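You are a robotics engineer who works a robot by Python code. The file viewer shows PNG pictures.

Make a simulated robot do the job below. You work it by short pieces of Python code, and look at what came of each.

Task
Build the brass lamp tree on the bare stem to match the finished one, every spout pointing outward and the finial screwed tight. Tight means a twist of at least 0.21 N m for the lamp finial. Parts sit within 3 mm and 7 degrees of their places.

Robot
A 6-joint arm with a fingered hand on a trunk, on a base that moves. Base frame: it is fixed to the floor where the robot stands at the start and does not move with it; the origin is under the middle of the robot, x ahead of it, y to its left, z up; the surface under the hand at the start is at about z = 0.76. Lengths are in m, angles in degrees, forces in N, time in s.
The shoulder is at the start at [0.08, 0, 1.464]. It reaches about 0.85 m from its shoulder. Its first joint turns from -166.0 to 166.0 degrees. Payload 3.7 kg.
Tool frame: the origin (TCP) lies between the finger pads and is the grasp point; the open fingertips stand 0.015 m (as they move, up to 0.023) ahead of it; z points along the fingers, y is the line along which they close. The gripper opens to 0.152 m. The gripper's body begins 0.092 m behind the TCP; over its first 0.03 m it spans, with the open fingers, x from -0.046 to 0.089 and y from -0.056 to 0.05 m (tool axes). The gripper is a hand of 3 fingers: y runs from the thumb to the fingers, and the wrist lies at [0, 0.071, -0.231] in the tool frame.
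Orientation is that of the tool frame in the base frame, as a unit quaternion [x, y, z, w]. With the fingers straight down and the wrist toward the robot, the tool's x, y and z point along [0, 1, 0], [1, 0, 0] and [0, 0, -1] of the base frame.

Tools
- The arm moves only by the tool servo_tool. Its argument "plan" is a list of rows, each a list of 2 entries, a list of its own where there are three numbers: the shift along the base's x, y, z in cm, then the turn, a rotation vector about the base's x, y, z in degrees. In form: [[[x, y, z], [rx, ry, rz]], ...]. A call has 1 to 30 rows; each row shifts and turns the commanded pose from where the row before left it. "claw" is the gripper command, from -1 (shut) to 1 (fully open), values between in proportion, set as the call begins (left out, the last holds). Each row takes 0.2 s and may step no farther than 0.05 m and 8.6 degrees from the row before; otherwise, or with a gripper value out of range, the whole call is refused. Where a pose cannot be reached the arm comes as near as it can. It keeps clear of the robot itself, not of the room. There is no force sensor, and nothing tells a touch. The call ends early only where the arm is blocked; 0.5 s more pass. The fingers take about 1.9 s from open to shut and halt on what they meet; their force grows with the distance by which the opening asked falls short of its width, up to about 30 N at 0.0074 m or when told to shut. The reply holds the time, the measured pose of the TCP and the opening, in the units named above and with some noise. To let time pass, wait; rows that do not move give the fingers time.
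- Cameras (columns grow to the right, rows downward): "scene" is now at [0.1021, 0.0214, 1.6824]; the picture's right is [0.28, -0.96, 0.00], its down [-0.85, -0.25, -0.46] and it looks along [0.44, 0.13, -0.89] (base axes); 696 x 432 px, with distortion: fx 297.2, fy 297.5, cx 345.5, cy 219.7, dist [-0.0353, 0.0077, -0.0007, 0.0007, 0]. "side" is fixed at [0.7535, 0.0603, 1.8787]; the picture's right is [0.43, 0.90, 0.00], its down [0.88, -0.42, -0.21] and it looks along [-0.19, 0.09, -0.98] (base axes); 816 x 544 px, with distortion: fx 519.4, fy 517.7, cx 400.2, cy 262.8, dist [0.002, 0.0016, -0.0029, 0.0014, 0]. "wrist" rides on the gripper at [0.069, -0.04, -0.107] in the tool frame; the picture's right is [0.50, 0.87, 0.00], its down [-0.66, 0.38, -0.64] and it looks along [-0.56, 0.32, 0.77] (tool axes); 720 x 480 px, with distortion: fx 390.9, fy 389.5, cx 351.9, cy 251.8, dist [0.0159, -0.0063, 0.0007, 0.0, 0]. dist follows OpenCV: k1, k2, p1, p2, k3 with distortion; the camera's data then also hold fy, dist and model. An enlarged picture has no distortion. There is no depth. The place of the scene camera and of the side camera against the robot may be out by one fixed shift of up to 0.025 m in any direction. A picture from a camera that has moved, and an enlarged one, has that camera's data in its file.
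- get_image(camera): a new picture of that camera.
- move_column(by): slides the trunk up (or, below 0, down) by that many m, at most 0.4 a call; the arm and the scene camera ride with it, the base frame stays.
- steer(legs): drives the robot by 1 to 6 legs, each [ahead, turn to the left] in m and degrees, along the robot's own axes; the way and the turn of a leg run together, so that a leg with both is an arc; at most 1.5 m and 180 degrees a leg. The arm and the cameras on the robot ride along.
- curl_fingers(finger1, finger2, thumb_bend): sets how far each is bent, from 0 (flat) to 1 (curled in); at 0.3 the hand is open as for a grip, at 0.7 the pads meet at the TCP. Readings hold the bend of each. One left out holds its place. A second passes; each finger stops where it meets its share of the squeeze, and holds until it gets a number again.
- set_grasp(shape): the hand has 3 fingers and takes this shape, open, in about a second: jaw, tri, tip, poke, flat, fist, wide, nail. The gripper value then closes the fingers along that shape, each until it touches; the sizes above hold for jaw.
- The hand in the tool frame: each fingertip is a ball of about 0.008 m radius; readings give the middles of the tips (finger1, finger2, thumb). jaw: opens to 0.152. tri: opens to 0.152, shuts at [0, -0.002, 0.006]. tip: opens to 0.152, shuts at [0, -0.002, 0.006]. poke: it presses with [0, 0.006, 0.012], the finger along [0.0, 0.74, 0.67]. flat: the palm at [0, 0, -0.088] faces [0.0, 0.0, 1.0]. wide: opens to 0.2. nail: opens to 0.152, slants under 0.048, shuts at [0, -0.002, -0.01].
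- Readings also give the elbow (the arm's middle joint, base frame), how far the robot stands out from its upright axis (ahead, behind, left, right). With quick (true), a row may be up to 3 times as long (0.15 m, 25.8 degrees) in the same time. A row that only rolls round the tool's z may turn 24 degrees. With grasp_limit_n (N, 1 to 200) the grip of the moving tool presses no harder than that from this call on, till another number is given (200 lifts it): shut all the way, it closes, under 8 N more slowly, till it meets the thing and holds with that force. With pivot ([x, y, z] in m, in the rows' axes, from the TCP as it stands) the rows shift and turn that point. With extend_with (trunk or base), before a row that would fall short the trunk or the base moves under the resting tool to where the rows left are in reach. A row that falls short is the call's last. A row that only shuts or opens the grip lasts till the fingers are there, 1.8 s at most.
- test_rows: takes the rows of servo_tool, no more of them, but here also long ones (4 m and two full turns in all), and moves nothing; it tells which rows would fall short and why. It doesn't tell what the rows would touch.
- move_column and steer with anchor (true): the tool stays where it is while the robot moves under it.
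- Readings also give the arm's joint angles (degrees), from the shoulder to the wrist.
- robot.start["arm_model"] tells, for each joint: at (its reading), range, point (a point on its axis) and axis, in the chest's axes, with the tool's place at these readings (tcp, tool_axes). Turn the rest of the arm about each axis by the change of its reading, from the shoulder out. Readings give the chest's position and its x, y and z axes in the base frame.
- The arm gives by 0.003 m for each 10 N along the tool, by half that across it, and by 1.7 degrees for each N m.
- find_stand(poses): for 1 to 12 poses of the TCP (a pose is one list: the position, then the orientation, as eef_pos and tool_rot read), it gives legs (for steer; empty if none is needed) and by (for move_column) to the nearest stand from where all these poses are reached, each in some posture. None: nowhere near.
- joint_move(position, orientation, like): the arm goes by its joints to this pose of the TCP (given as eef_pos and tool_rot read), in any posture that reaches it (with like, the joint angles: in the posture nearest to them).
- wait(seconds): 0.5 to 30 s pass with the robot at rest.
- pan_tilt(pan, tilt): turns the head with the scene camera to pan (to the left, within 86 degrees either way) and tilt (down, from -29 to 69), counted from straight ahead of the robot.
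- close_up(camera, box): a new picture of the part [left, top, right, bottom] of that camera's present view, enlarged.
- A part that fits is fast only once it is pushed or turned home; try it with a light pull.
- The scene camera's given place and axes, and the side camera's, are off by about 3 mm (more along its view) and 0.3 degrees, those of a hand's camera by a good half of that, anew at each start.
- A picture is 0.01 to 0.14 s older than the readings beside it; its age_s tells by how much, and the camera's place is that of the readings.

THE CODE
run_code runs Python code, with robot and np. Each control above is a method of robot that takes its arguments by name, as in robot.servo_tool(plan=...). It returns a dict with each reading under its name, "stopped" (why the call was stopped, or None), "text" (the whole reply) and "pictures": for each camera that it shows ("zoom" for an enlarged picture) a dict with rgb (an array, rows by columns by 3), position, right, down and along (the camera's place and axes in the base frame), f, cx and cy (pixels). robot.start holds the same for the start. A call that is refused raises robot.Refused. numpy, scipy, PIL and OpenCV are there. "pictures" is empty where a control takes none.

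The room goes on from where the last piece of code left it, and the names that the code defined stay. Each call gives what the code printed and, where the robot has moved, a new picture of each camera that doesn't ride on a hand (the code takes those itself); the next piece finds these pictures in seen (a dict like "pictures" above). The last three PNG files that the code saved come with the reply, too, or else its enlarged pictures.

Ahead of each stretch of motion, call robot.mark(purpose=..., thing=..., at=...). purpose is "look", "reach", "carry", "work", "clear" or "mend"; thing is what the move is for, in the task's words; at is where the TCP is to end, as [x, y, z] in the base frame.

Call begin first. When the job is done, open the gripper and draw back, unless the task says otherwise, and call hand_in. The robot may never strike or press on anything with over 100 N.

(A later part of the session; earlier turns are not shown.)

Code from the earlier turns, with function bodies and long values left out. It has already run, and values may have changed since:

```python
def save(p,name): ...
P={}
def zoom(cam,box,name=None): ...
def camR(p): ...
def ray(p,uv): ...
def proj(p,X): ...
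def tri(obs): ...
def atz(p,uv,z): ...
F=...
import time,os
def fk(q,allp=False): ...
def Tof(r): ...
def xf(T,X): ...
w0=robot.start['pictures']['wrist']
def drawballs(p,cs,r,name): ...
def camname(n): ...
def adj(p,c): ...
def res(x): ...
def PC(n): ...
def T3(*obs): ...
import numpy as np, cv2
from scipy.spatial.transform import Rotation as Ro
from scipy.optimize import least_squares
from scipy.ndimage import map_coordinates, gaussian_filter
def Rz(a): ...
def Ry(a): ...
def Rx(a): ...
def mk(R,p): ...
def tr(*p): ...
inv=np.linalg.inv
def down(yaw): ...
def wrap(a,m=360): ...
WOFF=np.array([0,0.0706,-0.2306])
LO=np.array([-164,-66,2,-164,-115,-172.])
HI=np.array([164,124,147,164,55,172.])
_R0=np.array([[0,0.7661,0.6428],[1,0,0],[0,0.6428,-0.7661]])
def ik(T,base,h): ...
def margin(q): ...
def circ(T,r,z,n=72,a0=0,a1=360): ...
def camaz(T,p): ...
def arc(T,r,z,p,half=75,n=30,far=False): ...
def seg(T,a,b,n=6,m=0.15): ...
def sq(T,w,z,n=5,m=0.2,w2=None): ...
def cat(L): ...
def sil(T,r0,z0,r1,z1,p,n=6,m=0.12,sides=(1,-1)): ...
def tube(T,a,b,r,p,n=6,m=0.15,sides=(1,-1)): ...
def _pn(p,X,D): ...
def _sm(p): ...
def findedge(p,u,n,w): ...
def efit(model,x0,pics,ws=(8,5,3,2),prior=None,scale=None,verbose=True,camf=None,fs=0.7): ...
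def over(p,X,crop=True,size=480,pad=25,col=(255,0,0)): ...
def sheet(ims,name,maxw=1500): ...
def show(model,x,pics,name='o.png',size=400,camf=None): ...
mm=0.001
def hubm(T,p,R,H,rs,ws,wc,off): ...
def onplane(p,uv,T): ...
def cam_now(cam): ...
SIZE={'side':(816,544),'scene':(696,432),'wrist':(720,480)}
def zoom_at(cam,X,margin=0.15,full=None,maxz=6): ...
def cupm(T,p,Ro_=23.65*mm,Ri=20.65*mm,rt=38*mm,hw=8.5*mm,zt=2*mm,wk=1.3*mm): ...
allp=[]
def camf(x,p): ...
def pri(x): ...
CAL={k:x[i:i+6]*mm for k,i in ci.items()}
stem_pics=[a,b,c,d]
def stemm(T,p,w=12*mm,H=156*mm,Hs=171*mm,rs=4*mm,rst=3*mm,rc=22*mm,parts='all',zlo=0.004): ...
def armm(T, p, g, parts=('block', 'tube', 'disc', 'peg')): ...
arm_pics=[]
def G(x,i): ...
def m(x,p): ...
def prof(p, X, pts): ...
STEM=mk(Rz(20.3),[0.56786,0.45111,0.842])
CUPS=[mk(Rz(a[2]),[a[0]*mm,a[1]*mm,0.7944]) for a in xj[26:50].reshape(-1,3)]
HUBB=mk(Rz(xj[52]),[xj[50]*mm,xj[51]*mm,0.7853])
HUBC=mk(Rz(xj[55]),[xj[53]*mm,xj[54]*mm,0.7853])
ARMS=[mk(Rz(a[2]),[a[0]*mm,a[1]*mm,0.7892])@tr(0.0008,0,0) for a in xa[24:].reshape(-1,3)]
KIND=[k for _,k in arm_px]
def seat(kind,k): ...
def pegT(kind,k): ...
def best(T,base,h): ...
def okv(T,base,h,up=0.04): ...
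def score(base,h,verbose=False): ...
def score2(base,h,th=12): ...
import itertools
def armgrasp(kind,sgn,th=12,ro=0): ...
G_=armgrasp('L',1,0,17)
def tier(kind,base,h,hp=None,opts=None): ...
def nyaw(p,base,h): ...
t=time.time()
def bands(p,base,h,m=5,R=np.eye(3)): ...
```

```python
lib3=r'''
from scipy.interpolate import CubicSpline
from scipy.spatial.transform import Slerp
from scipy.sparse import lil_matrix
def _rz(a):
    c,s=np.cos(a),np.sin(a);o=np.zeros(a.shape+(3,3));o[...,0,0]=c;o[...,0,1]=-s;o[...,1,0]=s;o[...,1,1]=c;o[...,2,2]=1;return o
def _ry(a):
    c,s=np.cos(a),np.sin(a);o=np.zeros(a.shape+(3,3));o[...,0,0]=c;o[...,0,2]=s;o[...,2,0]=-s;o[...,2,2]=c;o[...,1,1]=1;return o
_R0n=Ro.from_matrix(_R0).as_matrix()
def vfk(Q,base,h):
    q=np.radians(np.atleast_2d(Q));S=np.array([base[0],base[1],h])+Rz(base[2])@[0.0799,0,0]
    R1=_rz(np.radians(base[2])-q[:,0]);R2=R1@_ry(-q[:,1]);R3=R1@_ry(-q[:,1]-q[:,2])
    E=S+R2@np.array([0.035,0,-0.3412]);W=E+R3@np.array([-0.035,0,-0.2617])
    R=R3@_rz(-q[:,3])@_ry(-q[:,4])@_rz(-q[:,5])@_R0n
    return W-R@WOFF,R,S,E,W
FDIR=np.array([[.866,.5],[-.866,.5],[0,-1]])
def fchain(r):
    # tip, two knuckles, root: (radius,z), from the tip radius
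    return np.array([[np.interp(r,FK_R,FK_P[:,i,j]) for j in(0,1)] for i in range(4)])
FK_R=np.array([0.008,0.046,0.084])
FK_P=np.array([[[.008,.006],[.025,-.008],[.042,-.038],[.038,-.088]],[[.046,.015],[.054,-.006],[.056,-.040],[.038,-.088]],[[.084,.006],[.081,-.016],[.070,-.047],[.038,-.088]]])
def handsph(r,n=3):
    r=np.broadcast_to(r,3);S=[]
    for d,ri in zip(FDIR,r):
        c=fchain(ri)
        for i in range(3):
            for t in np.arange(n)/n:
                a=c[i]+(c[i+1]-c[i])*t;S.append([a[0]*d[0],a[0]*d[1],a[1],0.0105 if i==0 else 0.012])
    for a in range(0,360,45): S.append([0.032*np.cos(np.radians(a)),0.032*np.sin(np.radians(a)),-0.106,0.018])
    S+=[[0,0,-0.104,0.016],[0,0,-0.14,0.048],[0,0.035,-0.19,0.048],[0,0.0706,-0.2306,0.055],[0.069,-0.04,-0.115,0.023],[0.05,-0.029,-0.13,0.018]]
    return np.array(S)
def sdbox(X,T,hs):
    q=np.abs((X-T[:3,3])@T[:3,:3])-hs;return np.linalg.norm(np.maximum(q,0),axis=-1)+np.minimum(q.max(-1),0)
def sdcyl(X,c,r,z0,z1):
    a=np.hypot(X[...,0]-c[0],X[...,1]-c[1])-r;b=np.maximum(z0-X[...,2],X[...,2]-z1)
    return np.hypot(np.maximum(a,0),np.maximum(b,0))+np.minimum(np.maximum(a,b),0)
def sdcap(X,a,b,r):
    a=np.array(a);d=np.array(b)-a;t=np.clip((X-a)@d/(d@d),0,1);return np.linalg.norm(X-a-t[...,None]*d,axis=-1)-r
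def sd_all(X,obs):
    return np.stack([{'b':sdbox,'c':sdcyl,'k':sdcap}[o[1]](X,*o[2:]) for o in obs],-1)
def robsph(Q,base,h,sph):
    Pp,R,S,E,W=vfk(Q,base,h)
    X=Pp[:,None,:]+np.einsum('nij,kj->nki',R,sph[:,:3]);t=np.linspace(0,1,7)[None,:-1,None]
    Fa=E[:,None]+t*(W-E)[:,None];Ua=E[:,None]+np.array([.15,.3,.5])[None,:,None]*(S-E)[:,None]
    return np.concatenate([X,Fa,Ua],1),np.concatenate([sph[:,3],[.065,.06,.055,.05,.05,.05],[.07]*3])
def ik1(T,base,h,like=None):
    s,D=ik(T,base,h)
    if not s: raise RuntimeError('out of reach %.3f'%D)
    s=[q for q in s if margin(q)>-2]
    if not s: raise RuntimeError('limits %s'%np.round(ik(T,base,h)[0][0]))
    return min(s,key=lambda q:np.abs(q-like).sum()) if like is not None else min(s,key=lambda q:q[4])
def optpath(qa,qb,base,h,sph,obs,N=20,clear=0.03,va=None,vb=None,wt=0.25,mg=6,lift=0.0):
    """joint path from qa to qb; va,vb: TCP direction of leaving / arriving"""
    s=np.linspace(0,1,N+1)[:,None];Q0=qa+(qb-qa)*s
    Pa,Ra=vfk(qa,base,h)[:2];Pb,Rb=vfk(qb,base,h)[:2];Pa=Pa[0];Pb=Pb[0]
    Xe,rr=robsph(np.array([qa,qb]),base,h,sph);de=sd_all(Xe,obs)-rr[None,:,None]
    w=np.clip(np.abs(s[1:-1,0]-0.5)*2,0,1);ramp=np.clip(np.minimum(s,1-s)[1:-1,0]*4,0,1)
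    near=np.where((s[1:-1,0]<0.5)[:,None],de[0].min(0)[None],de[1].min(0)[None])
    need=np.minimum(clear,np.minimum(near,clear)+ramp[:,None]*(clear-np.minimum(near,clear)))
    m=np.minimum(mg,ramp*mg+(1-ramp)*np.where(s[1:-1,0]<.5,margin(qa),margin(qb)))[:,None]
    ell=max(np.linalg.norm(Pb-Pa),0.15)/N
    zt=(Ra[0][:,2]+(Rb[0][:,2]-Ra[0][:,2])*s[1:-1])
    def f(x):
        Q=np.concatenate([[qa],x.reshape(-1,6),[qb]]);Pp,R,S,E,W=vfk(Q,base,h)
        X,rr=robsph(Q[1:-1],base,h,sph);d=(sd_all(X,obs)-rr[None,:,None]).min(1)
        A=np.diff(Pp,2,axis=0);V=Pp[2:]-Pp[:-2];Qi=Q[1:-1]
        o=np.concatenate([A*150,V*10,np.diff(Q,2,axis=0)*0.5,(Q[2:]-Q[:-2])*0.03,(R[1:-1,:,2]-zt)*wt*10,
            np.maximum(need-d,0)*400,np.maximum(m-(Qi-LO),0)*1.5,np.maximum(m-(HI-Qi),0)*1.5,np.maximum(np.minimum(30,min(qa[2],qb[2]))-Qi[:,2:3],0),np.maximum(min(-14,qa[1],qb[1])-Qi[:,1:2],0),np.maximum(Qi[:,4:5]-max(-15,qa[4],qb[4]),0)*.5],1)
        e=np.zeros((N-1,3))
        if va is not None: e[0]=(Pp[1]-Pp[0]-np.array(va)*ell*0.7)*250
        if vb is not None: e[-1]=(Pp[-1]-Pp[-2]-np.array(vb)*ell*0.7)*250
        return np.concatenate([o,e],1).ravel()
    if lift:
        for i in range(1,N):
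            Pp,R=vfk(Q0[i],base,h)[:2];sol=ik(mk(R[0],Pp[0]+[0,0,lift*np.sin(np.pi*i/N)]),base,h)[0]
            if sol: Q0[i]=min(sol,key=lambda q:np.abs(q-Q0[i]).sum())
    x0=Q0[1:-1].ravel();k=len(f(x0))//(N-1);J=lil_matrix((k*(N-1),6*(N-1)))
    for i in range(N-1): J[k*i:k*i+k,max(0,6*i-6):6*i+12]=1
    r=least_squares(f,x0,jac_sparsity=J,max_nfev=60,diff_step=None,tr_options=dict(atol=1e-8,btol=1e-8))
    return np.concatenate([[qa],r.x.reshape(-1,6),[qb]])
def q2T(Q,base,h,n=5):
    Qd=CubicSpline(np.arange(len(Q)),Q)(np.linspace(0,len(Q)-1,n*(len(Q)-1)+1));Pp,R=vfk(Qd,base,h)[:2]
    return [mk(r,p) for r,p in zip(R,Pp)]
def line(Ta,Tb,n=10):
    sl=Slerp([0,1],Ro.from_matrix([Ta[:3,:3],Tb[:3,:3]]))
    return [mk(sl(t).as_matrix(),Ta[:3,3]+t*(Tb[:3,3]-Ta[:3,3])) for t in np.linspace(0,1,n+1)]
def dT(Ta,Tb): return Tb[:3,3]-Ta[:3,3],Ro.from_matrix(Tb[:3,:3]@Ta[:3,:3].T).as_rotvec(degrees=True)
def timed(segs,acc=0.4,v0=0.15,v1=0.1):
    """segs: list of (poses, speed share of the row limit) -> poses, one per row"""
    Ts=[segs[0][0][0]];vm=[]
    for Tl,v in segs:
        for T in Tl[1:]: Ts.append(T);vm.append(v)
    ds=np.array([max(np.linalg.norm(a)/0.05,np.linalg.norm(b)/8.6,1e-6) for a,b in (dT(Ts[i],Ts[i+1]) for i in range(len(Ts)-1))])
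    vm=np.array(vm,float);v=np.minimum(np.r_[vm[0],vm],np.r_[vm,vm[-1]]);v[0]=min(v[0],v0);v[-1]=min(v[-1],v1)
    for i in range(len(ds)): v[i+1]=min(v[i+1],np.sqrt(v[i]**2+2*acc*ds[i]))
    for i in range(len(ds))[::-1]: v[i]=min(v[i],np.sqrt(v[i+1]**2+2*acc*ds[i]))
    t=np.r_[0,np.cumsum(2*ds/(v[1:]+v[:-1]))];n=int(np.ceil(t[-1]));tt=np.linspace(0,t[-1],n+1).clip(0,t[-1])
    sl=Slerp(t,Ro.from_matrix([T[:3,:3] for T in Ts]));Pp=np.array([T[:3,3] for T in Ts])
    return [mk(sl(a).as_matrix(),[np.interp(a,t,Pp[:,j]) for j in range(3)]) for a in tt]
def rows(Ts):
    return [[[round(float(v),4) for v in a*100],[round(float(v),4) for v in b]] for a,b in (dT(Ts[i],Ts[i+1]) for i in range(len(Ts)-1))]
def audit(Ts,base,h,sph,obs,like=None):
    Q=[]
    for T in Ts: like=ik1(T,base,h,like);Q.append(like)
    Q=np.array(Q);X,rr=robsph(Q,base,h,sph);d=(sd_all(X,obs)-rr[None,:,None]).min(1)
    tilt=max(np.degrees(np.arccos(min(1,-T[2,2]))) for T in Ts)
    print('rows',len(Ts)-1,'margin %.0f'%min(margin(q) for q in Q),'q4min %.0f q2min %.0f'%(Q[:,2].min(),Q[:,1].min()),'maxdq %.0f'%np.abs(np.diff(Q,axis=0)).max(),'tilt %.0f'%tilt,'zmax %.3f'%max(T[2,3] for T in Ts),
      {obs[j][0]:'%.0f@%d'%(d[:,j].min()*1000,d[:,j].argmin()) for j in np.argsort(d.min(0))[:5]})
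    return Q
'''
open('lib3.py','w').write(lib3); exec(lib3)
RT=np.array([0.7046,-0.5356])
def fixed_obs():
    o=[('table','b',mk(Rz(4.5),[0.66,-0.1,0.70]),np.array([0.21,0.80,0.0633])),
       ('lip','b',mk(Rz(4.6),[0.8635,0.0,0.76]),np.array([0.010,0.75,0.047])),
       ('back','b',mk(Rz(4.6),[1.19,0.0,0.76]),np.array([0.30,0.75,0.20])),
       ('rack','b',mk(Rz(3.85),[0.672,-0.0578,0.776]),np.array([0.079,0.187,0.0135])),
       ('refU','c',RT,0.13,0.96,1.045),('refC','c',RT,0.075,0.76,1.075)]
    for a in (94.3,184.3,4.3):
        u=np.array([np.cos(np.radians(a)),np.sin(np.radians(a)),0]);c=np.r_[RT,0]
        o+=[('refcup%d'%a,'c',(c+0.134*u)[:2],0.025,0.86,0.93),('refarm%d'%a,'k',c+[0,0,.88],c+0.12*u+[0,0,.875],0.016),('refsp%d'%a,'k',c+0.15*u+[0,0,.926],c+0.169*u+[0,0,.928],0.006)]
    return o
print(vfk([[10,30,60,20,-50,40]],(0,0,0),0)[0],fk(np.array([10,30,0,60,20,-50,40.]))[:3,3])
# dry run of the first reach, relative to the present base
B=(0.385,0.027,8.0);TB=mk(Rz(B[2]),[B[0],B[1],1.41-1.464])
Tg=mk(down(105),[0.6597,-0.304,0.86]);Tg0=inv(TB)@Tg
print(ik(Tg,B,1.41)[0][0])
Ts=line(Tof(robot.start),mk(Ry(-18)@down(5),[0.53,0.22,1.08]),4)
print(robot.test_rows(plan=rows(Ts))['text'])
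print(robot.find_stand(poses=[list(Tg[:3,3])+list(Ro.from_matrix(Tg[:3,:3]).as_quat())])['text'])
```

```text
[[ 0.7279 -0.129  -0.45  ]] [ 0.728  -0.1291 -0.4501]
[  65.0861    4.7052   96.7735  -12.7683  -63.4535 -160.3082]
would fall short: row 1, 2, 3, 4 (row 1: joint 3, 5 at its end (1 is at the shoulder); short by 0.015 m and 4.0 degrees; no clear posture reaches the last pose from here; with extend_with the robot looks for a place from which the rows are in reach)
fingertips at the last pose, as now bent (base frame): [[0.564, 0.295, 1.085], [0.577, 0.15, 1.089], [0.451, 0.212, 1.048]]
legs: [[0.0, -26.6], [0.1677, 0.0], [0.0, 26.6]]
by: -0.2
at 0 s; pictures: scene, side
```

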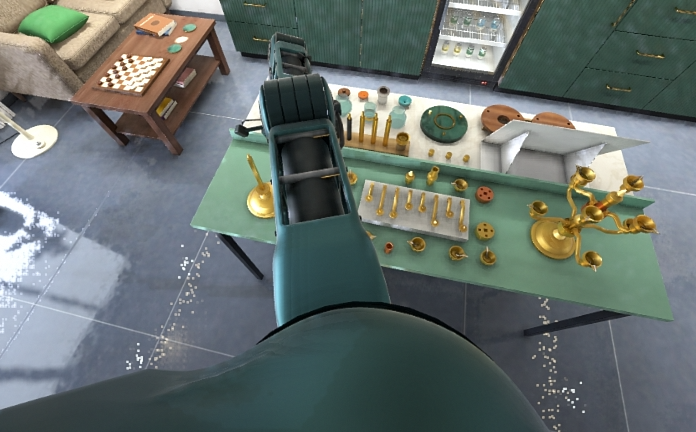

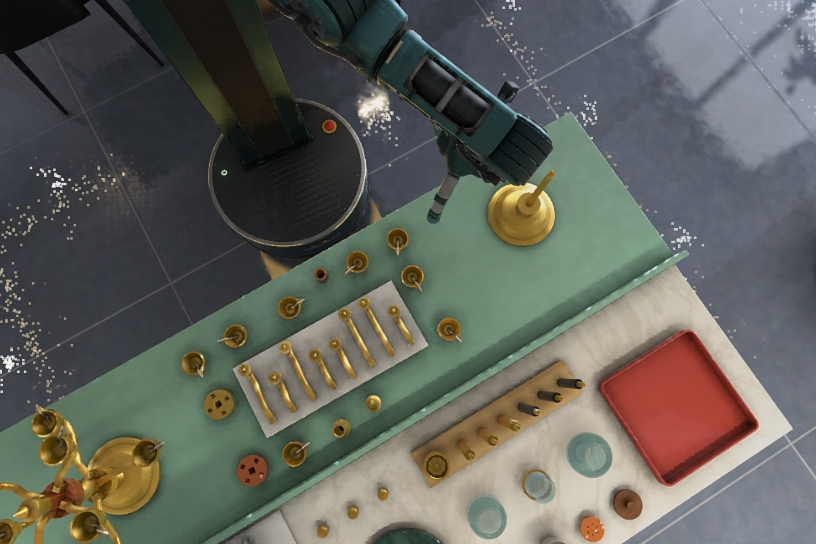

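```python
def parts_obs(skip=()):
    o=[]
    for i,c in enumerate(CUPS):
        if 'c%d'%i not in GONE and 'c%d'%i not in skip:
            o+=[('c%d'%i,'c',c[:2,3],0.024,0.76,0.7955),('sp%d'%i,'k',xf(c,[0.02,0,-0.001])[0],xf(c,[0.036,0,0.001])[0],0.004)]
    for i,a in enumerate(ARMS):
        if 'a%d'%i not in GONE and 'a%d'%i not in skip: o+=arm_obs(a,KIND[i],'a%d'%i)
    for n,c,r,z in [('hb',HUBB[:2,3],.0294,.7853),('hc',HUBC[:2,3],.0294,.7853),('bal',(0.8112,-0.0951),.0177,.847),('fin',(0.7953,-0.0174),.016,.828),('slv',(0.5052,-0.0057),.0122,.799)]:
        if n not in GONE and n not in skip: o.append((n,'c',c,r,0.76,z))
    return o
POLY={'L':np.array([[0,0,9],[28.7,0,23.6],[81,0,5.5],[105,0,10],[113.5,0,22]])*mm,'S':np.array([[0,0,9],[18.5,0,22.9],[49.2,0,5.5],[63,0,9],[69.5,0,22]])*mm}
def arm_obs(T,k,n):
    Pp=xf(T,POLY[k]);e=xf(T,[POLY[k][-1,0],0,0.0326])[0];b=T[:3,3]
    return [(n+'t%d'%j,'k',Pp[j],Pp[j+1],0.0059) for j in range(3)]+[(n+'d','c',e[:2],0.0128,e[2]-0.003,e[2]),(n+'p','c',e[:2],0.0055,e[2]-0.02,e[2]+0.0105),(n+'b','b',T@tr(0,0,0.0083),np.array([.0059,.0059,.0083]))]
GONE=set();BUILT=[]
def lamp_obs():
    c=STEM[:2,3];z=STEM[2,3]
    return [('foot','c',c,0.074,0.76,z-0.065),('dome','c',c,0.055,0.76,z-0.042),('collar','c',c,0.024,0.76,z),('stem','b',STEM@tr(0,0,0.08),np.array([.006,.006,.081])),('stud','c',c,0.004,z,z+0.175)]+BUILT
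def OBS(skip=()): return [o for o in fixed_obs()+parts_obs(skip)+lamp_obs() if o[0] not in skip]
qs=np.array([-28.5,75.6,4.5,19.8,-115.2,31.3])
Th=mk(down(105),[0.645,-0.275,0.95]);qh=ik1(Th,B,1.464);print(qh)
Q=qs+(qh-qs)*np.linspace(0,1,21)[:,None];Pp,R,S,E,W=vfk(Q,B,1.464)
X,rr=robsph(Q,B,1.464,handsph(0.084));obs=OBS();d=(sd_all(X,obs)-rr[None,:,None]).min(1)
for i in range(0,21,2): print(Pp[i],'tilt %.0f'%np.degrees(np.arccos(-R[i,2,2])),obs[d[i].argmin()][0],'%.3f'%d[i].min())
```

```text
[  64.42      0.2235  110.0084  -12.426   -72.1362 -161.6927]
[0.8691 0.3796 1.103 ] tilt 0 back 0.126
[0.9427 0.3401 1.0679] tilt 14 back 0.078
[0.9987 0.2813 1.0425] tilt 26 back 0.037
[1.0314 0.2079 1.0233] tilt 36 back 0.004
[1.038  0.1261 1.0067] tilt 42 back -0.023
[1.0189 0.0419 0.99  ] tilt 44 back -0.043
[ 0.9767 -0.0397  0.9727] tilt 42 back -0.057
[ 0.9147 -0.1153  0.956 ] tilt 36 back -0.018
[ 0.8365 -0.1818  0.9435] tilt 27 back 0.003
[ 0.7453 -0.2363  0.9399] tilt 15 refsp94 0.064
[ 0.645 -0.275  0.95 ] tilt 0 refsp94 0.015
at 0 s; pictures: none, as the robot has not moved
```

```python
class St: pass
S=St();S.log=[]
def upd(r,quiet=False):
    S.r=r;S.T=Tof(r);c=np.array(r['chest position']);ax=np.array(r['chest axes'])
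    S.base=(c[0],c[1],np.degrees(np.arctan2(ax[0][1],ax[0][0])));S.h=c[2];q=r['joint angles'];S.q=np.array([q[0],q[1],q[3],q[4],q[5],q[6]])
    S.tips=np.array(r['fingertips']);S.rt=np.hypot(S.tips[:,0],S.tips[:,1])
    S.log.append({k:v for k,v in r.items() if k not in('pictures','text')})
    if not quiet: print('t=%.1f'%r['clock'],'stop:',r['stopped'],'pos',r['eef_pos'],'q',S.q.tolist(),'h %.4f'%S.h,'w',r['width'],'bend',r['bend'],'r',(S.rt*1000).round(1).tolist(),'z',(S.tips[:,2]*1000).round(1).tolist())
def pq(T): return [float(v) for v in T[:3,3]],[float(v) for v in Ro.from_matrix(T[:3,:3]).as_quat()]
upd(robot.start)
Th=mk(down(105),[0.63,-0.235,0.98]);qh=ik1(Th,B,1.464);print(qh)
B0=(0,0,0)
Q=qs+(qh-qs)*np.linspace(0,1,21)[:,None];Pp,R,_,E,W=vfk(Q,B0,1.464)
X,rr=robsph(Q,B0,1.464,handsph(0.084));d=(sd_all(X,obs)-rr[None,:,None]).min(1)
print('fold',d.min(),obs[d.min(0).argmin()][0],Pp[-1],Pp[:,2].min())
dm=[]
for t in np.linspace(0,1,11):
    b=(0.385*t,0.027*t*t,8*t);X,rr=robsph(qh,b,1.464,handsph(0.084));d=(sd_all(X,obs)-rr[None,:,None]).min(1)[0];dm.append((obs[d.argmin()][0],round(d.min(),3)))
print(dm)
T1=mk(R[-1],Pp[-1]);p_,q_=pq(T1)
robot.mark(purpose='reach',thing='brass hub',at=[0.66,-0.304,0.79])
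try:
    r=robot.joint_move(position=p_,orientation=q_,like=[qh[0],qh[1],0,qh[2],qh[3],qh[4],qh[5]]);upd(r);print(r['text'])
except robot.Refused as e: print('refused',e)
```

```text
t=0.0 stop: None pos [0.53, 0.2833, 1.1041] q [-28.5, 75.6, 4.5, 19.8, -115.2, 31.3] h 1.4640 w 0.1516 bend [0.3, 0.3, 0.3] r [84.6, 83.7, 83.9] z [6.1, 6.3, 5.8]
[  62.2353   -5.1593  122.6064  -13.3958  -79.6149 -161.3454]
fold 0.09660939657736622 a5p [ 0.2062 -0.2935  0.98  ] 0.9605087293676955
[('table', np.float64(0.271)), ('table', np.float64(0.245)), ('table', np.float64(0.224)), ('c5', np.float64(0.207)), ('c5', np.float64(0.186)), ('c5', np.float64(0.173)), ('refU', np.float64(0.154)), ('refU', np.float64(0.127)), ('refU', np.float64(0.105)), ('refsp94', np.float64(0.088)), ('refsp94', np.float64(0.063))]
t=4.4 stop: None pos [0.2068, -0.2932, 0.9802] q [62.5, -5.2, 122.6, -13.1, -79.7, -161.5] h 1.4653 w 0.1516 bend [0.3, 0.3, 0.3] r [84.6, 83.7, 83.9] z [6.1, 6.3, 5.8]
clock: 4.4
eef_pos: [0.2068, -0.2932, 0.9802]
tool_rot: [-0.061, 0.998, 0.002, 0.001]
width: 0.1516
shape: jaw
bend: [0.3, 0.3, 0.3]
fingertips: [[0.0734, 0.042, 0.0061], [-0.0723, 0.0421, 0.0063], [0.0009, -0.0839, 0.0058]]
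joint angles: [62.5, -5.2, 0.0, 122.6, -13.1, -79.7, -161.5]
elbow: [0.0809, -0.001, 1.1236]
trunk travel left (down, up): [-0.825, 0.015]
robot x, y, heading: [-0.0009, -0.0018, -0.2]
stands out: [0.286, 0.268, 0.304, 0.387]
chest position: [-0.0017, -0.0, 1.4653]
chest axes: [[1.0, 0.0, 0.0001], [0.0, 1.0, 0.0], [-0.0001, 0.0, 1.0]]
head pan, tilt: [16.4, 62.6]
at 4 s; pictures: scene, side
```

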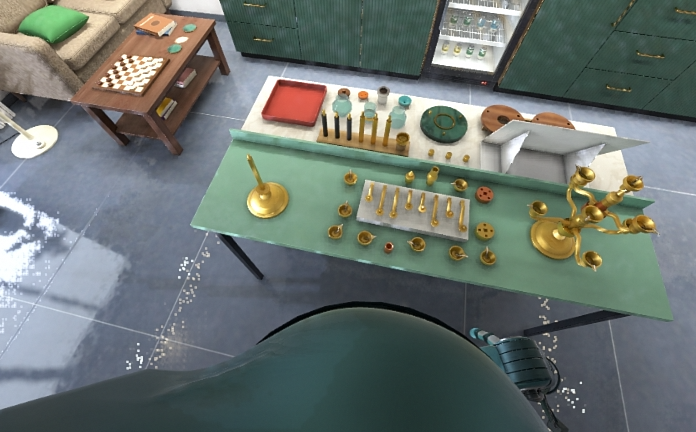

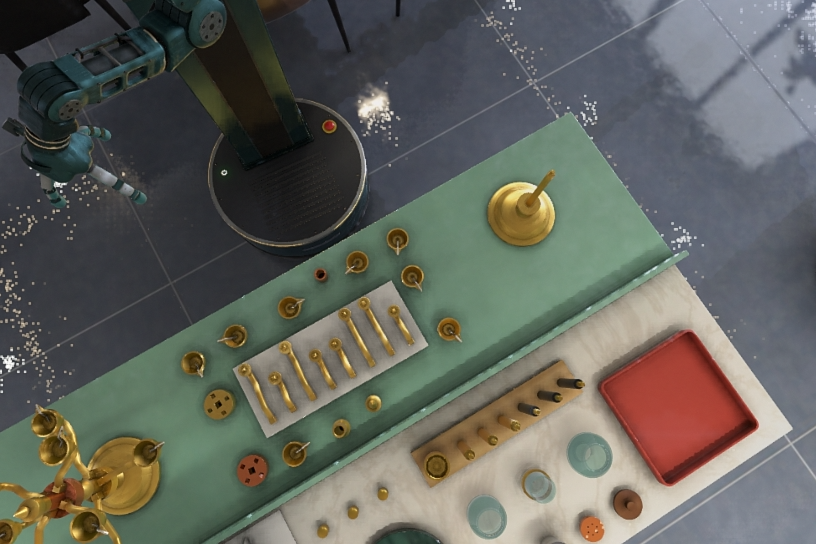

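```python
w1=robot.get_image(camera='wrist')['pictures']['wrist'];save(w1,'a.png')
print({k:v for k,v in w1.items() if k!='rgb'})
for w_,T_ in((w0,Tof(robot.start)),(w1,S.T)):
    print(xf(inv(T_),w_['position']),camR(w_)@T_[:3,:3])
```

```text
{'position': array([ 0.1418, -0.3411,  1.0881]), 'right': array([-0.603 ,  0.7977,  0.0021]), 'down': array([0.6096, 0.4591, 0.6462]), 'along': array([ 0.5145,  0.391 , -0.7632]), 'f': 390.9, 'cx': 351.9, 'cy': 251.8, 'fy': 389.5, 'dist': array([ 0.0159, -0.0063,  0.0007,  0.    ,  0.    ]), 'model': 'radial', 'age_s': 0.13}
[[ 0.0675 -0.0406 -0.1066]] [[ 0.5008  0.8656  0.001 ]
 [-0.6617  0.3835 -0.6442]
 [-0.558   0.322   0.7648]]
[[ 0.0701 -0.0392 -0.1082]] [[ 0.5014  0.8652  0.0001]
 [-0.6624  0.384  -0.6432]
 [-0.5566  0.3224  0.7657]]
at 4 s; pictures: a.png
```

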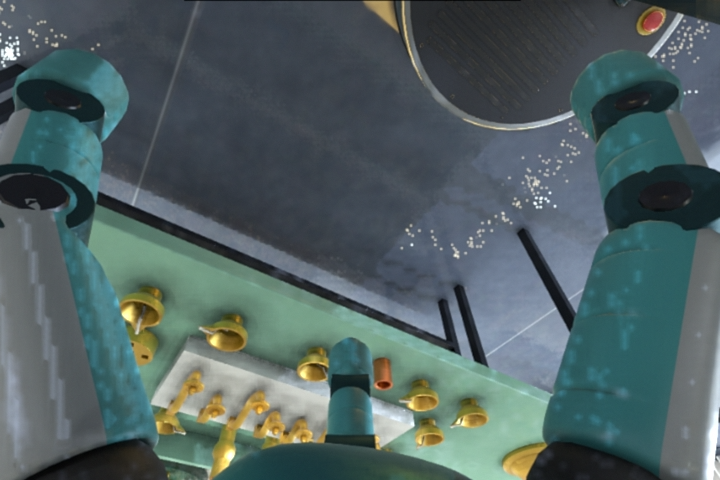

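```python
print('leg feet',[atz(w1,uv,0) for uv in [(522,232),(459,288),(443,300)]])
o,d=ray(w1,(300,278));print('rail',[o+d*(z-o[2])/d[2] for z in(0,0.15,0.25)]);o,d=ray(w1,(450,345));print([o+d*(z-o[2])/d[2] for z in(0,0.15,0.25)])
full={c:cam_now(c) for c in SIZE}
def rawpic(p,obj,key):
    q=dict(p['raw']);q['rgb']=p['rgb'];q['cam']=key;q['obj']=obj;return q
new=[]
for i in (0,1,5,6):
    new.append(rawpic(zoom_at('wrist',circ(CUPS[i],0.04,0,12)[0],full=full['wrist']),i,'wrist1'))
for i in (0,1,2,3):
    new.append(rawpic(zoom_at('scene',circ(CUPS[i],0.04,0,12)[0],full=full['scene']),i,'scene'))
print(full['scene']['position']-CAL['scene'][:3])
ims=[]
for p in new:
    q=adj(p,CAL[p['cam'].rstrip('1')]);ims.append(over(q,cupm(CUPS[p['obj']],q)[0],size=220,pad=50))
sheet(ims,'a.png')
```

```text
leg feet [array([0.4454, 0.6358, 0.    ]), array([0.7706, 0.6683, 0.    ]), array([0.858 , 0.6682, 0.    ])]
rail [array([1.1022, 0.1364, 0.    ]), array([0.9698, 0.0706, 0.15  ]), array([0.8816, 0.0267, 0.25  ])]
[array([1.0521, 0.9114, 0.    ]), array([0.9266, 0.7387, 0.15  ]), array([0.843 , 0.6236, 0.25  ])]
[0.1019 0.0212 1.683 ]
at 4 s; pictures: a.png
```

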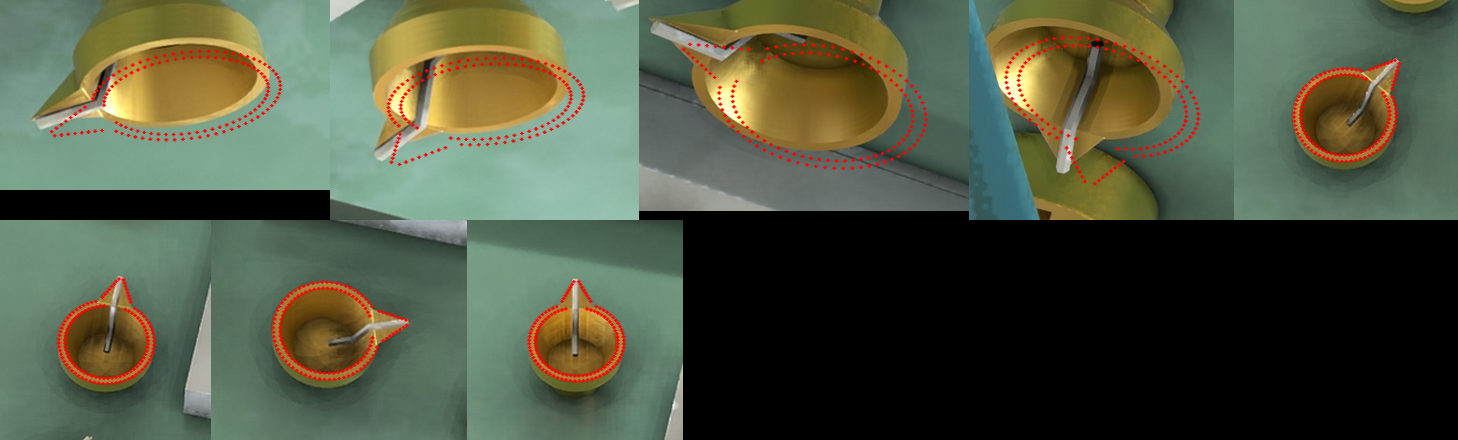

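```python
r=robot.steer(legs=[[0.386,8.0]]);upd(r);print(r['robot x, y, heading'],r['chest position'],S.base)
```

```text
t=7.3 stop: None pos [0.6288, -0.2367, 0.9799] q [62.4, -5.1, 122.6, -13.2, -79.7, -161.5] h 1.4642 w 0.1516 bend [0.3, 0.3, 0.3] r [84.6, 83.7, 83.9] z [6.1, 6.3, 5.8]
[0.3799, 0.0275, 7.9] [0.3847, 0.0265, 1.4642] (np.float64(0.3847), np.float64(0.0265), np.float64(7.8108414008067175))
at 7 s; pictures: scene, side
```

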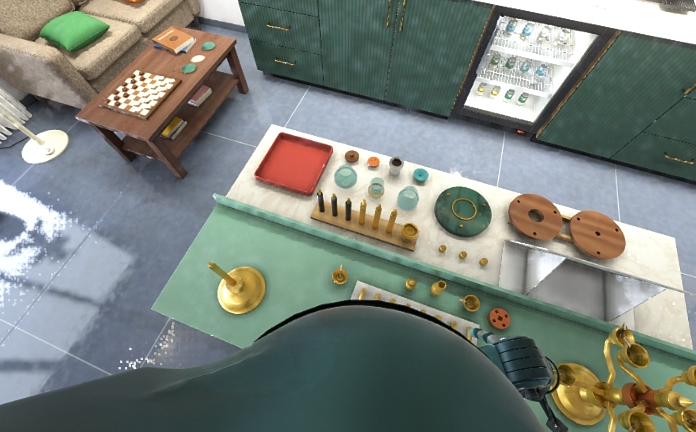

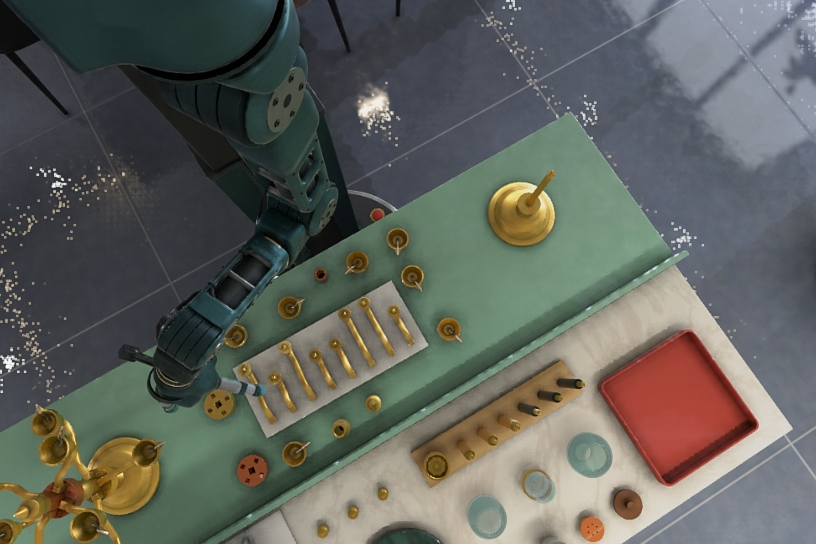

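```python
full={c:cam_now(c) for c in SIZE}
w2=robot.get_image(camera='wrist')['pictures']['wrist'];save(w2,'a.png')
print(xf(inv(S.T),w2['position']),w2['position'],S.T[:3,3],vfk(S.q,S.base,S.h)[0])
print({k:v for k,v in seen['scene'].items() if k!='rgb'})
```

```text
[[ 0.0706 -0.0377 -0.107 ]] [ 0.5706 -0.2917  1.0868] [ 0.6288 -0.2367  0.9799] [[ 0.6286 -0.2365  0.9803]]
{'position': array([0.4835, 0.0611, 1.6829]), 'right': array([ 0.4105, -0.9119, -0.0004]), 'down': array([-0.8104, -0.3647, -0.4585]), 'along': array([ 0.4179,  0.1885, -0.8887]), 'f': 297.2, 'cx': 345.5, 'cy': 219.7, 'fy': 297.5, 'dist': array([-0.0353,  0.0077, -0.0007,  0.0007,  0.    ]), 'model': 'radial', 'age_s': 0.122}
at 7 s; pictures: a.png
```

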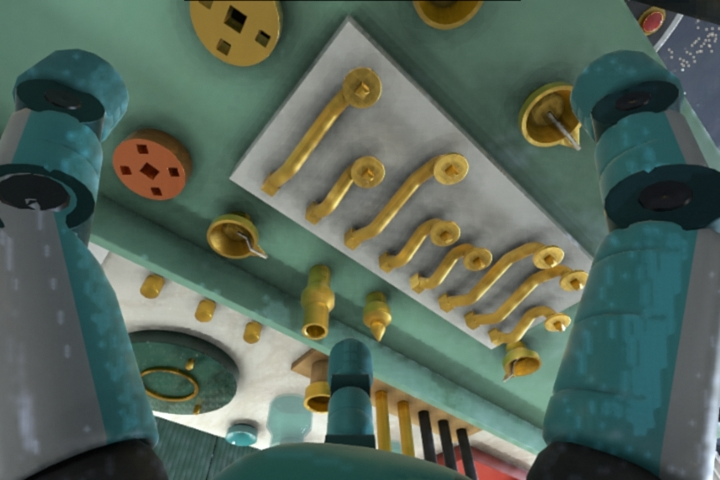

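```python
lib4=r'''
def coarse(p,X,D,rng=40,step=2,minz=False):
    im=_sm(p)
    if '_g' not in p:
        s=gaussian_filter(im,(1.0,1.0,0));p['_g']=(np.gradient(s,axis=1),np.gradient(s,axis=0))
    gx,gy=p['_g'];u,n=_pn(p,X,D);H,W=im.shape[:2];a=np.arange(-rng,rng+1,step);dx,dy=[v.ravel() for v in np.meshgrid(a,a)]
    U=np.rint(u[None,:,0]+dx[:,None]).astype(int);V=np.rint(u[None,:,1]+dy[:,None]).astype(int);ok=(U>=0)&(U<W)&(V>=0)&(V<H);U=U.clip(0,W-1);V=V.clip(0,H-1)
    gn=np.linalg.norm(gx[V,U]*n[None,:,0,None]+gy[V,U]*n[None,:,1,None],axis=-1);gt=np.linalg.norm(-gx[V,U]*n[None,:,1,None]+gy[V,U]*n[None,:,0,None],axis=-1)
    sc=(np.sqrt(np.clip(gn-gt,0,10))*ok).mean(1);i=sc.argmax();z=(X.mean(0)-p['position'])@p['along']
    return (dx[i]*np.array(p['right'])+dy[i]*np.array(p['down']))*z/p['f']
def locate(p,mf,T,rng=40,ws=(6,4,2),verbose=False):
    d=coarse(p,*mf(T,p),rng=rng)
    x,sd=efit(lambda x,q:mf(tr(x*mm)@T,q),d*1000,[p],ws=ws,prior=[8,8,8],verbose=verbose)
    return tr(x*mm)@T
def hubtop(T,p,off=0,k=1.0):
    L=[circ(T,29.38*mm*k,0),sq(T,12.3*mm*k,0)]
    for j in range(4): L.append(sq(T@mk(Rz(off+90*j),[0,0,0])@tr(20.25*mm*k,0,0),8.3*mm*k,0,4))
    return cat(L)
'''
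open('lib4.py','w').write(lib4); exec(lib4)
def cupm0(T,p): return cupm(T,p,23.68*mm,20.66*mm,38.66*mm,8.44*mm,0.94*mm)
def discm(T,p): return cat([circ(T,12.74*mm,0,48),sq(T,3.0*mm,9.9*mm,2,0.3)])
def balm(T,p): return cat([circ(T,12.5*mm,0,40),circ(T,9.3*mm,0,30)])
def stopm(T,p): return stemm(T@tr(0,0,-0.1748),p,11.77*mm,160.8*mm,174.8*mm,3.9*mm,3.03*mm,parts='top',zlo=0.125)
def scolm(T,p): return arc(T,23.7*mm,0,p,140,60)
OB={}
for i in range(8): OB['c%d'%i]=(cupm0,CUPS[i],0.04)
for i in range(8): OB['d%d'%i]=(discm,ARMS[i]@tr(0.1135 if KIND[i]=='L' else 0.0695,0,0.0326),0.016)
OB['hb']=(hubtop,HUBB,0.032);OB['hc']=(lambda T,p:hubtop(T,p,45),HUBC,0.032);OB['bal']=(balm,tr(0.8112,-0.0951,0.8469),0.015);OB['slv']=(balm,tr(0.5052,-0.0057,0.7989),0.015)
OB['stop']=(stopm,STEM@tr(0,0,0.1748),0.02);OB['scol']=(scolm,STEM,0.026)
MEAS=[];ims=[]
def meas(p,name,view,cam,rng=30):
    mf,T,_=OB[name];T2=locate(p,mf,T,rng);c=camR(p)@(T2[:3,3]-p['position']);raw=p['raw']
    MEAS.append(dict(view=view,cam=cam,obj=name,c=c,pos=np.array(raw['position']),R=camR(raw),f=p['f']));ims.append(over(p,mf(T2,p)[0],size=130,pad=12))
def withraw(p,cam):
    q=adj(p,CAL[cam]);q['raw']={k:v for k,v in p.items() if k in('position','right','down','along')};return q
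for p in allp:
    o=p['obj'];meas(withraw(p,p['cam']),'c%d'%o if o<8 else ('hb','hc')[o-8],p['cam']+'0',p['cam'],10)
for p in new: meas(withraw(p,p['cam'].rstrip('1')),'c%d'%p['obj'],'wrist1' if p['cam']=='wrist1' else 'scene0',p['cam'].rstrip('1'),44)
for p in arm_pics: meas(p,'d%d'%p['obj'],p['cam']+'0',p['cam'],8)
for n,o in [('fin_d','bal'),('fin_s','bal'),('fin_w','bal'),('cups_d','slv'),('cups_s','slv'),('cups_w2','slv')]: meas(withraw(P[n],camname(n)),o,camname(n)+'0',camname(n),8)
for p,o in zip(stem_pics,['stop','stop','scol','scol']): meas(p,o,p['cam']+'0',p['cam'],8)
ims=[]
def look(cam,names,view,rng=44):
    for n in names:
        mf,T,rad=OB[n];meas(zoom_at(cam,circ(T,rad+0.012,0,12)[0],full=full[cam]),n,view,cam,rng)
look('wrist',['hb','hc','c7','c4','bal','d7','d6','d5','d4','d3','d2','d0'],'wrist2',60)
look('scene',['c3','c7','hc','bal','stop','scol'],'scene2',24)
sheet(ims,'a.png')
```

```text
at 7 s; pictures: a.png
```

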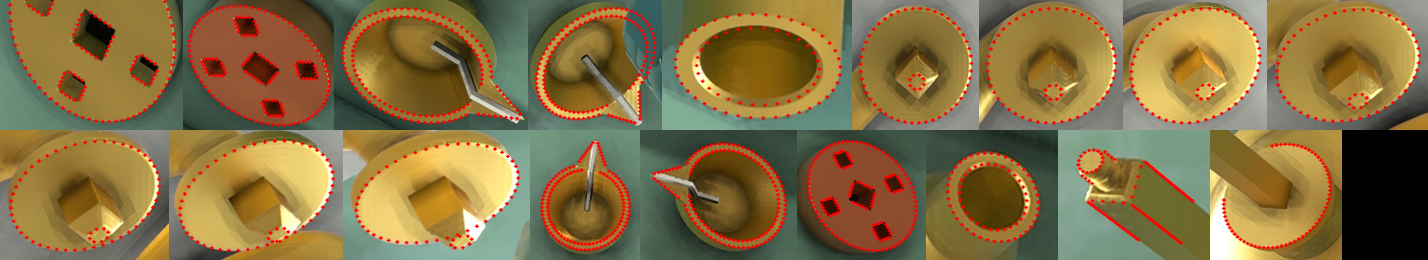

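```python
def BA(verbose=True):
    objs=sorted({m_['obj'] for m_ in MEAS});views=sorted({m_['view'] for m_ in MEAS if m_['cam']!='side'})
    no=len(objs);oi={o:i for i,o in enumerate(objs)};vi={v:i for i,v in enumerate(views)}
    def unpack(x): return x[:18].reshape(3,6),x[18:21],x[21],x[22:22+3*no].reshape(-1,3),x[22+3*no:].reshape(-1,6)
    def pose(x,m_):
        C,shift,k,X,V=unpack(x);c=C[['scene','side','wrist'].index(m_['cam'])];pos=m_['pos']+m_['R'].T@c[:3]*mm;R=m_['R'].T@Ro.from_rotvec(c[3:]*mm).as_matrix()
        if m_['cam']!='wrist': pos=pos+shift*mm
        if m_['cam']!='side': v=V[vi[m_['view']]];pos=pos+v[:3]*mm;R=Ro.from_rotvec(v[3:]*mm).as_matrix()@R
        return pos,R
    def f(x):
        C,shift,k,X,V=unpack(x);o=[]
        for m_ in MEAS:
            pos,R=pose(x,m_);c=R.T@(X[oi[m_['obj']]]*mm-pos);d=m_['c'];n=np.linalg.norm(c);nd=np.linalg.norm(d)
            o+=list((c/n-d/nd)[:]/(0.00008+0.00012/nd))+[(n/nd-1-k*0.01)/(0.006 if m_['obj'][0] in'ch' else 0.03)]
        o=np.array(o);o=np.sign(o)*2*np.sqrt(np.log1p((o/2)**2))
        lv=[]
        for grp in(['c%d'%i for i in range(8)],['d%d'%i for i in range(8)],['hb','hc']):
            z=np.array([X[oi[g],2] for g in grp]);lv+=list((z-z.mean())/0.15)
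        lv+=list((X[oi['stop']]-X[oi['scol']])[:2]/0.1)
        return np.concatenate([o,lv,C[0]/[2,2,4,4,4,4],C[1]/[2,2,4,4,4,4],C[2]/[1.2,1.2,2.2,2.5,2.5,2.5],shift/12,[k/3],(V/[.8,.8,.8,1.2,1.2,1.2]).ravel()])
    x0=np.concatenate([np.zeros(18),[12,0,0,0]]+[OB[o][1][:3,3]*1000 for o in objs]+[np.zeros(6*len(views))])
    s=least_squares(f,x0,x_scale='jac');sd=np.sqrt(np.diag(np.linalg.inv(s.jac.T@s.jac)));C,shift,k,X,V=unpack(s.x);sX=unpack(sd)[3]
    if verbose:
        print('cost',s.cost,len(s.fun),'k%',k,sd[21]);print(C.round(2),shift.round(1));print({v:V[vi[v]].round(1).tolist() for v in views})
        for o in objs: print(o,X[oi[o]].round(1),(X[oi[o]]-OB[o][1][:3,3]*1000).round(1),sX[oi[o]].round(1))
    return C,shift,k,{o:X[oi[o]]*mm for o in objs},{v:V[vi[v]] for v in views}
ba=BA()
```

```text
cost 20.311946370034573 396 k% 1.1558441688197563 0.22176763282016207
[[ 0.04 -0.11  0.9  -0.37 -3.51 -5.12]
 [-0.03  0.04 -1.38 -2.12 -1.2   1.83]
 [-0.16 -0.31 -0.58  0.19  0.78  0.77]] [11.4 -3.2  6.4]
{'scene0': [0.1, 0.0, -0.1, 0.1, -0.1, 0.3], 'scene2': [-0.0, -0.0, 0.1, -0.1, 0.1, 0.3], 'wrist0': [-0.1, 0.1, 0.1, 0.4, -0.1, -0.0], 'wrist1': [0.1, 0.5, -0.5, 0.3, 0.2, 0.1], 'wrist2': [-0.1, -0.5, 0.4, -0.1, -0.5, -0.0]}
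bal [ 814.7 -100.1  843.5] [ 3.5 -5.  -3.4] [0.8 0.7 1.7]
c0 [505.6 173.6 789.7] [ 0.1 -2.5 -4.7] [0.8 0.8 1.7]
c1 [594.3 166.2 789.7] [ 1.2 -2.4 -4.7] [0.8 0.8 1.7]
c2 [514.1  73.  789.7] [ 0.3 -3.7 -4.7] [0.8 0.7 1.7]
c3 [729.8 186.1 789.7] [ 2.7 -2.1 -4.7] [0.8 0.8 1.7]
c4 [541.8 -99.7 789.7] [ 0.9 -5.7 -4.7] [0.8 0.7 1.7]
c5 [ 548.2 -225.8  789.7] [ 1.  -7.2 -4.7] [0.8 0.8 1.7]
c6 [ 561.7 -326.3  789.7] [ 1.2 -8.3 -4.7] [0.9 0.9 1.7]
c7 [ 819.  -207.8  789.7] [ 4.2 -6.8 -4.7] [0.8 0.8 1.7]
d0 [648.2  96.4 817.1] [ 2.  -3.6 -4.7] [0.7 0.7 1.7]
d1 [607.   47.5 817.3] [ 1.4 -4.  -4.5] [0.7 0.7 1.7]
d2 [610.1   1.7 817.4] [ 1.5 -4.4 -4.4] [0.7 0.6 1.7]
d3 [657.4 -41.1 817.1] [ 2.1 -5.1 -4.7] [0.7 0.6 1.7]
d4 [660.4 -87.  817.1] [ 2.3 -5.7 -4.7] [0.7 0.7 1.7]
d5 [ 619.3 -135.6  817.4] [ 1.7 -5.8 -4.4] [0.7 0.7 1.7]
d6 [ 666.5 -178.6  817.1] [ 2.3 -6.7 -4.7] [0.7 0.7 1.7]
d7 [ 625.4 -227.3  817.3] [ 1.9 -7.  -4.5] [0.8 0.8 1.7]
hb [ 662.1 -312.3  780.4] [ 2.4 -8.1 -4.9] [0.8 0.9 1.8]
hc [ 811.9 -299.5  780.4] [ 4.2 -7.9 -4.9] [0.9 0.9 1.8]
scol [568.3 451.5 838.5] [ 0.4  0.4 -3.5] [1.  1.1 1.8]
slv [505.3 -10.5 794.6] [ 0.1 -4.8 -4.3] [0.8 0.7 1.7]
stop [ 568.3  451.5 1015.6] [ 0.4  0.4 -1.2] [1.  1.1 1.8]
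at 7 s; pictures: none, as the robot has not moved
```

```python
def cal(p,cam):
    C,shift=ba[0],ba[1];c=C[['scene','side','wrist'].index(cam)];R=camR(p);q={k:v for k,v in p.items() if not k.startswith('_')}
    q['position']=np.array(p['position'])+R.T@c[:3]*mm+(shift*mm if cam!='wrist' else 0)
    R=(R.T@Ro.from_rotvec(c[3:]*mm).as_matrix()).T;q['right'],q['down'],q['along']=R;q['cam']=cam
    q['raw']={k:p[k] for k in('position','right','down','along')};return q
def cam_now(cam): return cal(robot.get_image(camera=cam)['pictures'][cam],cam)
def zoom_at(cam,X,margin=0.15,full=None,maxz=6):
    full=full if full is not None else cam_now(cam)
    u=proj(full,X);lo=u.min(0);hi=u.max(0);c=(lo+hi)/2;W,H=SIZE[cam]
    k=max(((hi-lo)*(1+2*margin)/[W,H]).max(),1/maxz);k=min(k,1);h=np.array([W,H])*k/2
    c=np.clip(c,h,np.array([W,H])-h)
    box=[float(v) for v in np.concatenate([c-h,c+h]).clip(0,[W,H,W,H])]
    return cal(robot.close_up(camera=cam,box=box)['pictures']['zoom'],cam)
def PC(n): return cal(P[n],camname(n))
K=1+ba[2]/100;XB=ba[3]
dyaw=np.degrees(np.arctan2(*(XB['c0']-XB['c6'])[1::-1])-np.arctan2(*(CUPS[0][:3,3]-CUPS[6][:3,3])[1::-1]));print(dyaw)
CUPS=[mk(Rz(dyaw)@c[:3,:3],XB['c%d'%i]) for i,c in enumerate(CUPS)]
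LA={'L':0.1135*K,'S':0.0695*K};ZD=0.0326*K
ARMS=[mk(Rz(dyaw)@a[:3,:3],XB['d%d'%i])@tr(-LA[KIND[i]],0,-ZD) for i,a in enumerate(ARMS)]
HUBB=mk(Rz(dyaw)@HUBB[:3,:3],XB['hb']);HUBC=mk(Rz(dyaw)@HUBC[:3,:3],XB['hc']);STEM=mk(Rz(dyaw)@STEM[:3,:3],XB['scol'])
BAL=XB['bal'];SLV=XB['slv'];FIN=tri([(PC(n),uv) for n,uv in F['fin']])[0];print('fin',FIN)
rt_=tri([(PC(n),uv) for n,uv in F['rtip']]);print(rt_);RT=rt_[0][:2]
print('spout',tri([(PC('c_d'),(587,205)),(PC('a_s'),(149,170))]),tri([(PC('c_d'),(522,241)),(PC('a_s'),(186,180))]))
print('rack',[tri([(PC(n),uv) for n,uv in F[k]])[0] for k in 'ADC'])
for z in (0.80,0.805,0.81): print(z,[atz(PC('lip_d'),uv,z) for uv in [(65,541),(815,82)]],[atz(PC('lip_s'),uv,z) for uv in [(0,178),(695,292)]])
POLY={k:v*K for k,v in POLY.items()}
a=zoom_at('scene',np.array([[0.9,-0.3,0.9],[1.1,-0.7,0.9]]));save(a,'a.png');box_s=a
```

```text
0.056842160580330946
fin [ 0.7991 -0.0222  0.8232]
(array([ 0.7072, -0.5468,  1.0671]), [np.float64(0.18), np.float64(0.18)])
spout (array([ 0.6952, -0.374 ,  0.927 ]), [np.float64(1.01), np.float64(1.01)]) (array([ 0.6972, -0.4125,  0.923 ]), [np.float64(0.22), np.float64(0.22)])
rack [array([ 0.6077, -0.2574,  0.7845]), array([ 0.7672, -0.2471,  0.7841]), array([0.7416, 0.1312, 0.783 ])]
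0.8 [array([ 0.8935, -0.4367,  0.8   ]), array([0.8531, 0.0563, 0.8   ])] [array([0.8539, 0.1053, 0.8   ]), array([ 0.9041, -0.4838,  0.8   ])]
0.805 [array([ 0.8929, -0.4345,  0.805 ]), array([0.8527, 0.0564, 0.805 ])] [array([0.8497, 0.1048, 0.805 ]), array([ 0.8996, -0.4809,  0.805 ])]
0.81 [array([ 0.8924, -0.4322,  0.81  ]), array([0.8523, 0.0564, 0.81  ])] [array([0.8455, 0.1043, 0.81  ]), array([ 0.8952, -0.4781,  0.81  ])]
at 7 s; pictures: a.png
```

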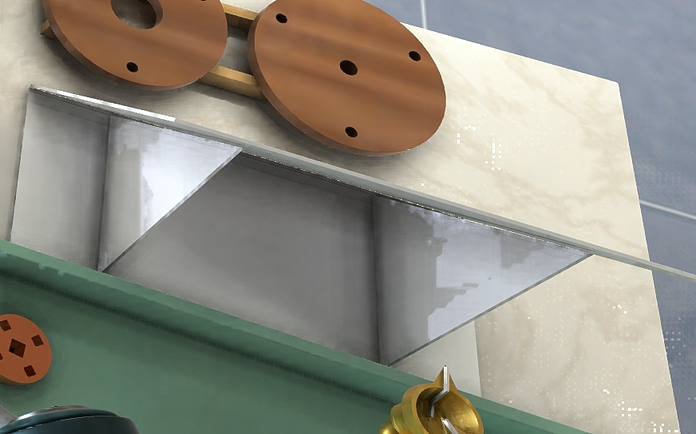

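```python
ZT=0.7585
def fixed_obs():
    o=[('table','b',mk(Rz(4.5),[0.66,-0.1,ZT-0.06]),np.array([0.21,0.80,0.06])),
       ('lip','b',mk(Rz(4.7),[0.865,0.0,0.76]),np.array([0.008,0.75,0.044])),
       ('back','b',mk(Rz(4.6),[1.19,0.0,0.76]),np.array([0.29,0.75,0.19])),('easel','b',mk(Rz(4.6),[1.10,-0.5,0.76]),np.array([0.15,0.3,0.32])),
       ('rack','b',mk(Rz(3.87),[0.6746,-0.063,0.771]),np.array([0.080,0.1895,0.0132])),
       ('refU','c',RT,0.13,0.96,1.043),('refC','c',RT,0.076,0.76,1.07)]
    for a in (94.3,184.3,4.3):
        u=np.array([np.cos(np.radians(a)),np.sin(np.radians(a)),0]);c=np.r_[RT,0]
        o+=[('refcup%d'%a,'c',(c+0.135*u)[:2],0.025,0.856,0.925),('refarm%d'%a,'k',c+[0,0,.877],c+0.12*u+[0,0,.872],0.016),('refsp%d'%a,'k',c+0.15*u+[0,0,.922],c+0.170*u+[0,0,.926],0.005)]
    return o
def parts_obs(skip=()):
    o=[]
    for i,c in enumerate(CUPS):
        if 'c%d'%i not in GONE and 'c%d'%i not in skip:
            o+=[('c%d'%i,'c',c[:2,3],0.024,0.75,c[2,3]),('sp%d'%i,'k',xf(c,[0.02,0,-0.001])[0],xf(c,[0.036,0,0.001])[0],0.004)]
    for i,a in enumerate(ARMS):
        if 'a%d'%i not in GONE and 'a%d'%i not in skip: o+=arm_obs(a,KIND[i],'a%d'%i)
    for n,c,r in [('hb',HUBB[:3,3],.030),('hc',HUBC[:3,3],.030),('bal',BAL,.018),('fin',FIN,.016),('slv',SLV,.0125)]:
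        if n not in GONE and n not in skip: o.append((n,'c',c[:2],r,0.75,c[2]))
    return o
def claw_r(r): return float(np.clip(-1+2*(2*(r-0.008))/0.152,-1,1))
def est():
    Pp,R=vfk(S.q,S.base,S.h)[:2]
    return mk(Ro.from_matrix([R[0],S.T[:3,:3]]).mean().as_matrix(),0.35*Pp[0]+0.65*S.T[:3,3])
def send(Ts,quiet=False,**kw):
    r=robot.servo_tool(plan=rows(Ts),**kw);upd(r,quiet);S.cmd=Ts[-1]
    a,b=dT(S.cmd,S.T);a2,_=dT(S.cmd,est())
    if not quiet: print('   meas-cmd mm',(a*1000).round(1),'deg',b.round(2))
    if r['stopped']: print(r['text'])
    return r
def check(Ts):
    t=robot.test_rows(plan=rows(Ts))['text'].split('\n')[0];print('test:',t);return t
upd(S.r,True);T_before=est()
r=robot.move_column(by=-0.054);upd(r)
S.cmd=mk(down(104.8),(est()[:3,3]+T_before[:3,3]-[0,0,0.054])/2);print(dT(S.cmd,S.T))
BASE=(0.3847,0.0265,7.81);H=1.41
Tg=mk(down(105),HUBB[:3,3]+[0,0,0.0085])
pts=np.array([S.cmd[:3,3],[0.647,-0.283,0.885],[0.660,-0.309,0.835],Tg[:3,3]+[0,0,0.02],Tg[:3,3]])
from scipy.interpolate import PchipInterpolator
def curve(pts,Ra,Rb,n=30,rend=0.7):
    s=np.r_[0,np.cumsum(np.linalg.norm(np.diff(pts,axis=0),axis=1))];s/=s[-1];f=PchipInterpolator(s,pts);sl=Slerp([0,1],Ro.from_matrix([Ra,Rb]))
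    return [mk(sl(min(1,t/rend)).as_matrix(),f(t)) for t in np.linspace(0,1,n+1)]
Ts=timed([(curve(pts,S.cmd[:3,:3],Tg[:3,:3]),0.45)],acc=0.12)
Q=audit(Ts,BASE,H,handsph(0.048),OBS(('hb',)));audit(Ts[:5],BASE,H,handsph(0.084),OBS(('hb',)));check(Ts)
```

```text
t=8.6 stop: None pos [0.627, -0.2364, 0.9269] q [62.4, -5.0, 122.6, -13.1, -79.9, -161.6] h 1.4096 w 0.1516 bend [0.3, 0.3, 0.3] r [84.6, 83.7, 83.9] z [6.1, 6.3, 5.8]
(array([-0.001 ,  0.0003,  0.0006]), array([0.2272, 0.0295, 0.1319]))
rows 10 margin 10 q4min 78 q2min -5 maxdq 6 tilt 0 zmax 0.926 {'table': '5@10', 'sp6': '8@10', 'rack': '13@10', 'refcup94': '13@8', 'c6': '19@10'}
rows 4 margin 10 q4min 106 q2min -5 maxdq 6 tilt 0 zmax 0.926 {'refsp94': '19@4', 'refcup94': '19@4', 'refarm94': '42@4', 'a7t0': '53@4', 'a7t1': '53@4'}
test: every row is in reach
at 9 s; pictures: scene, side
```

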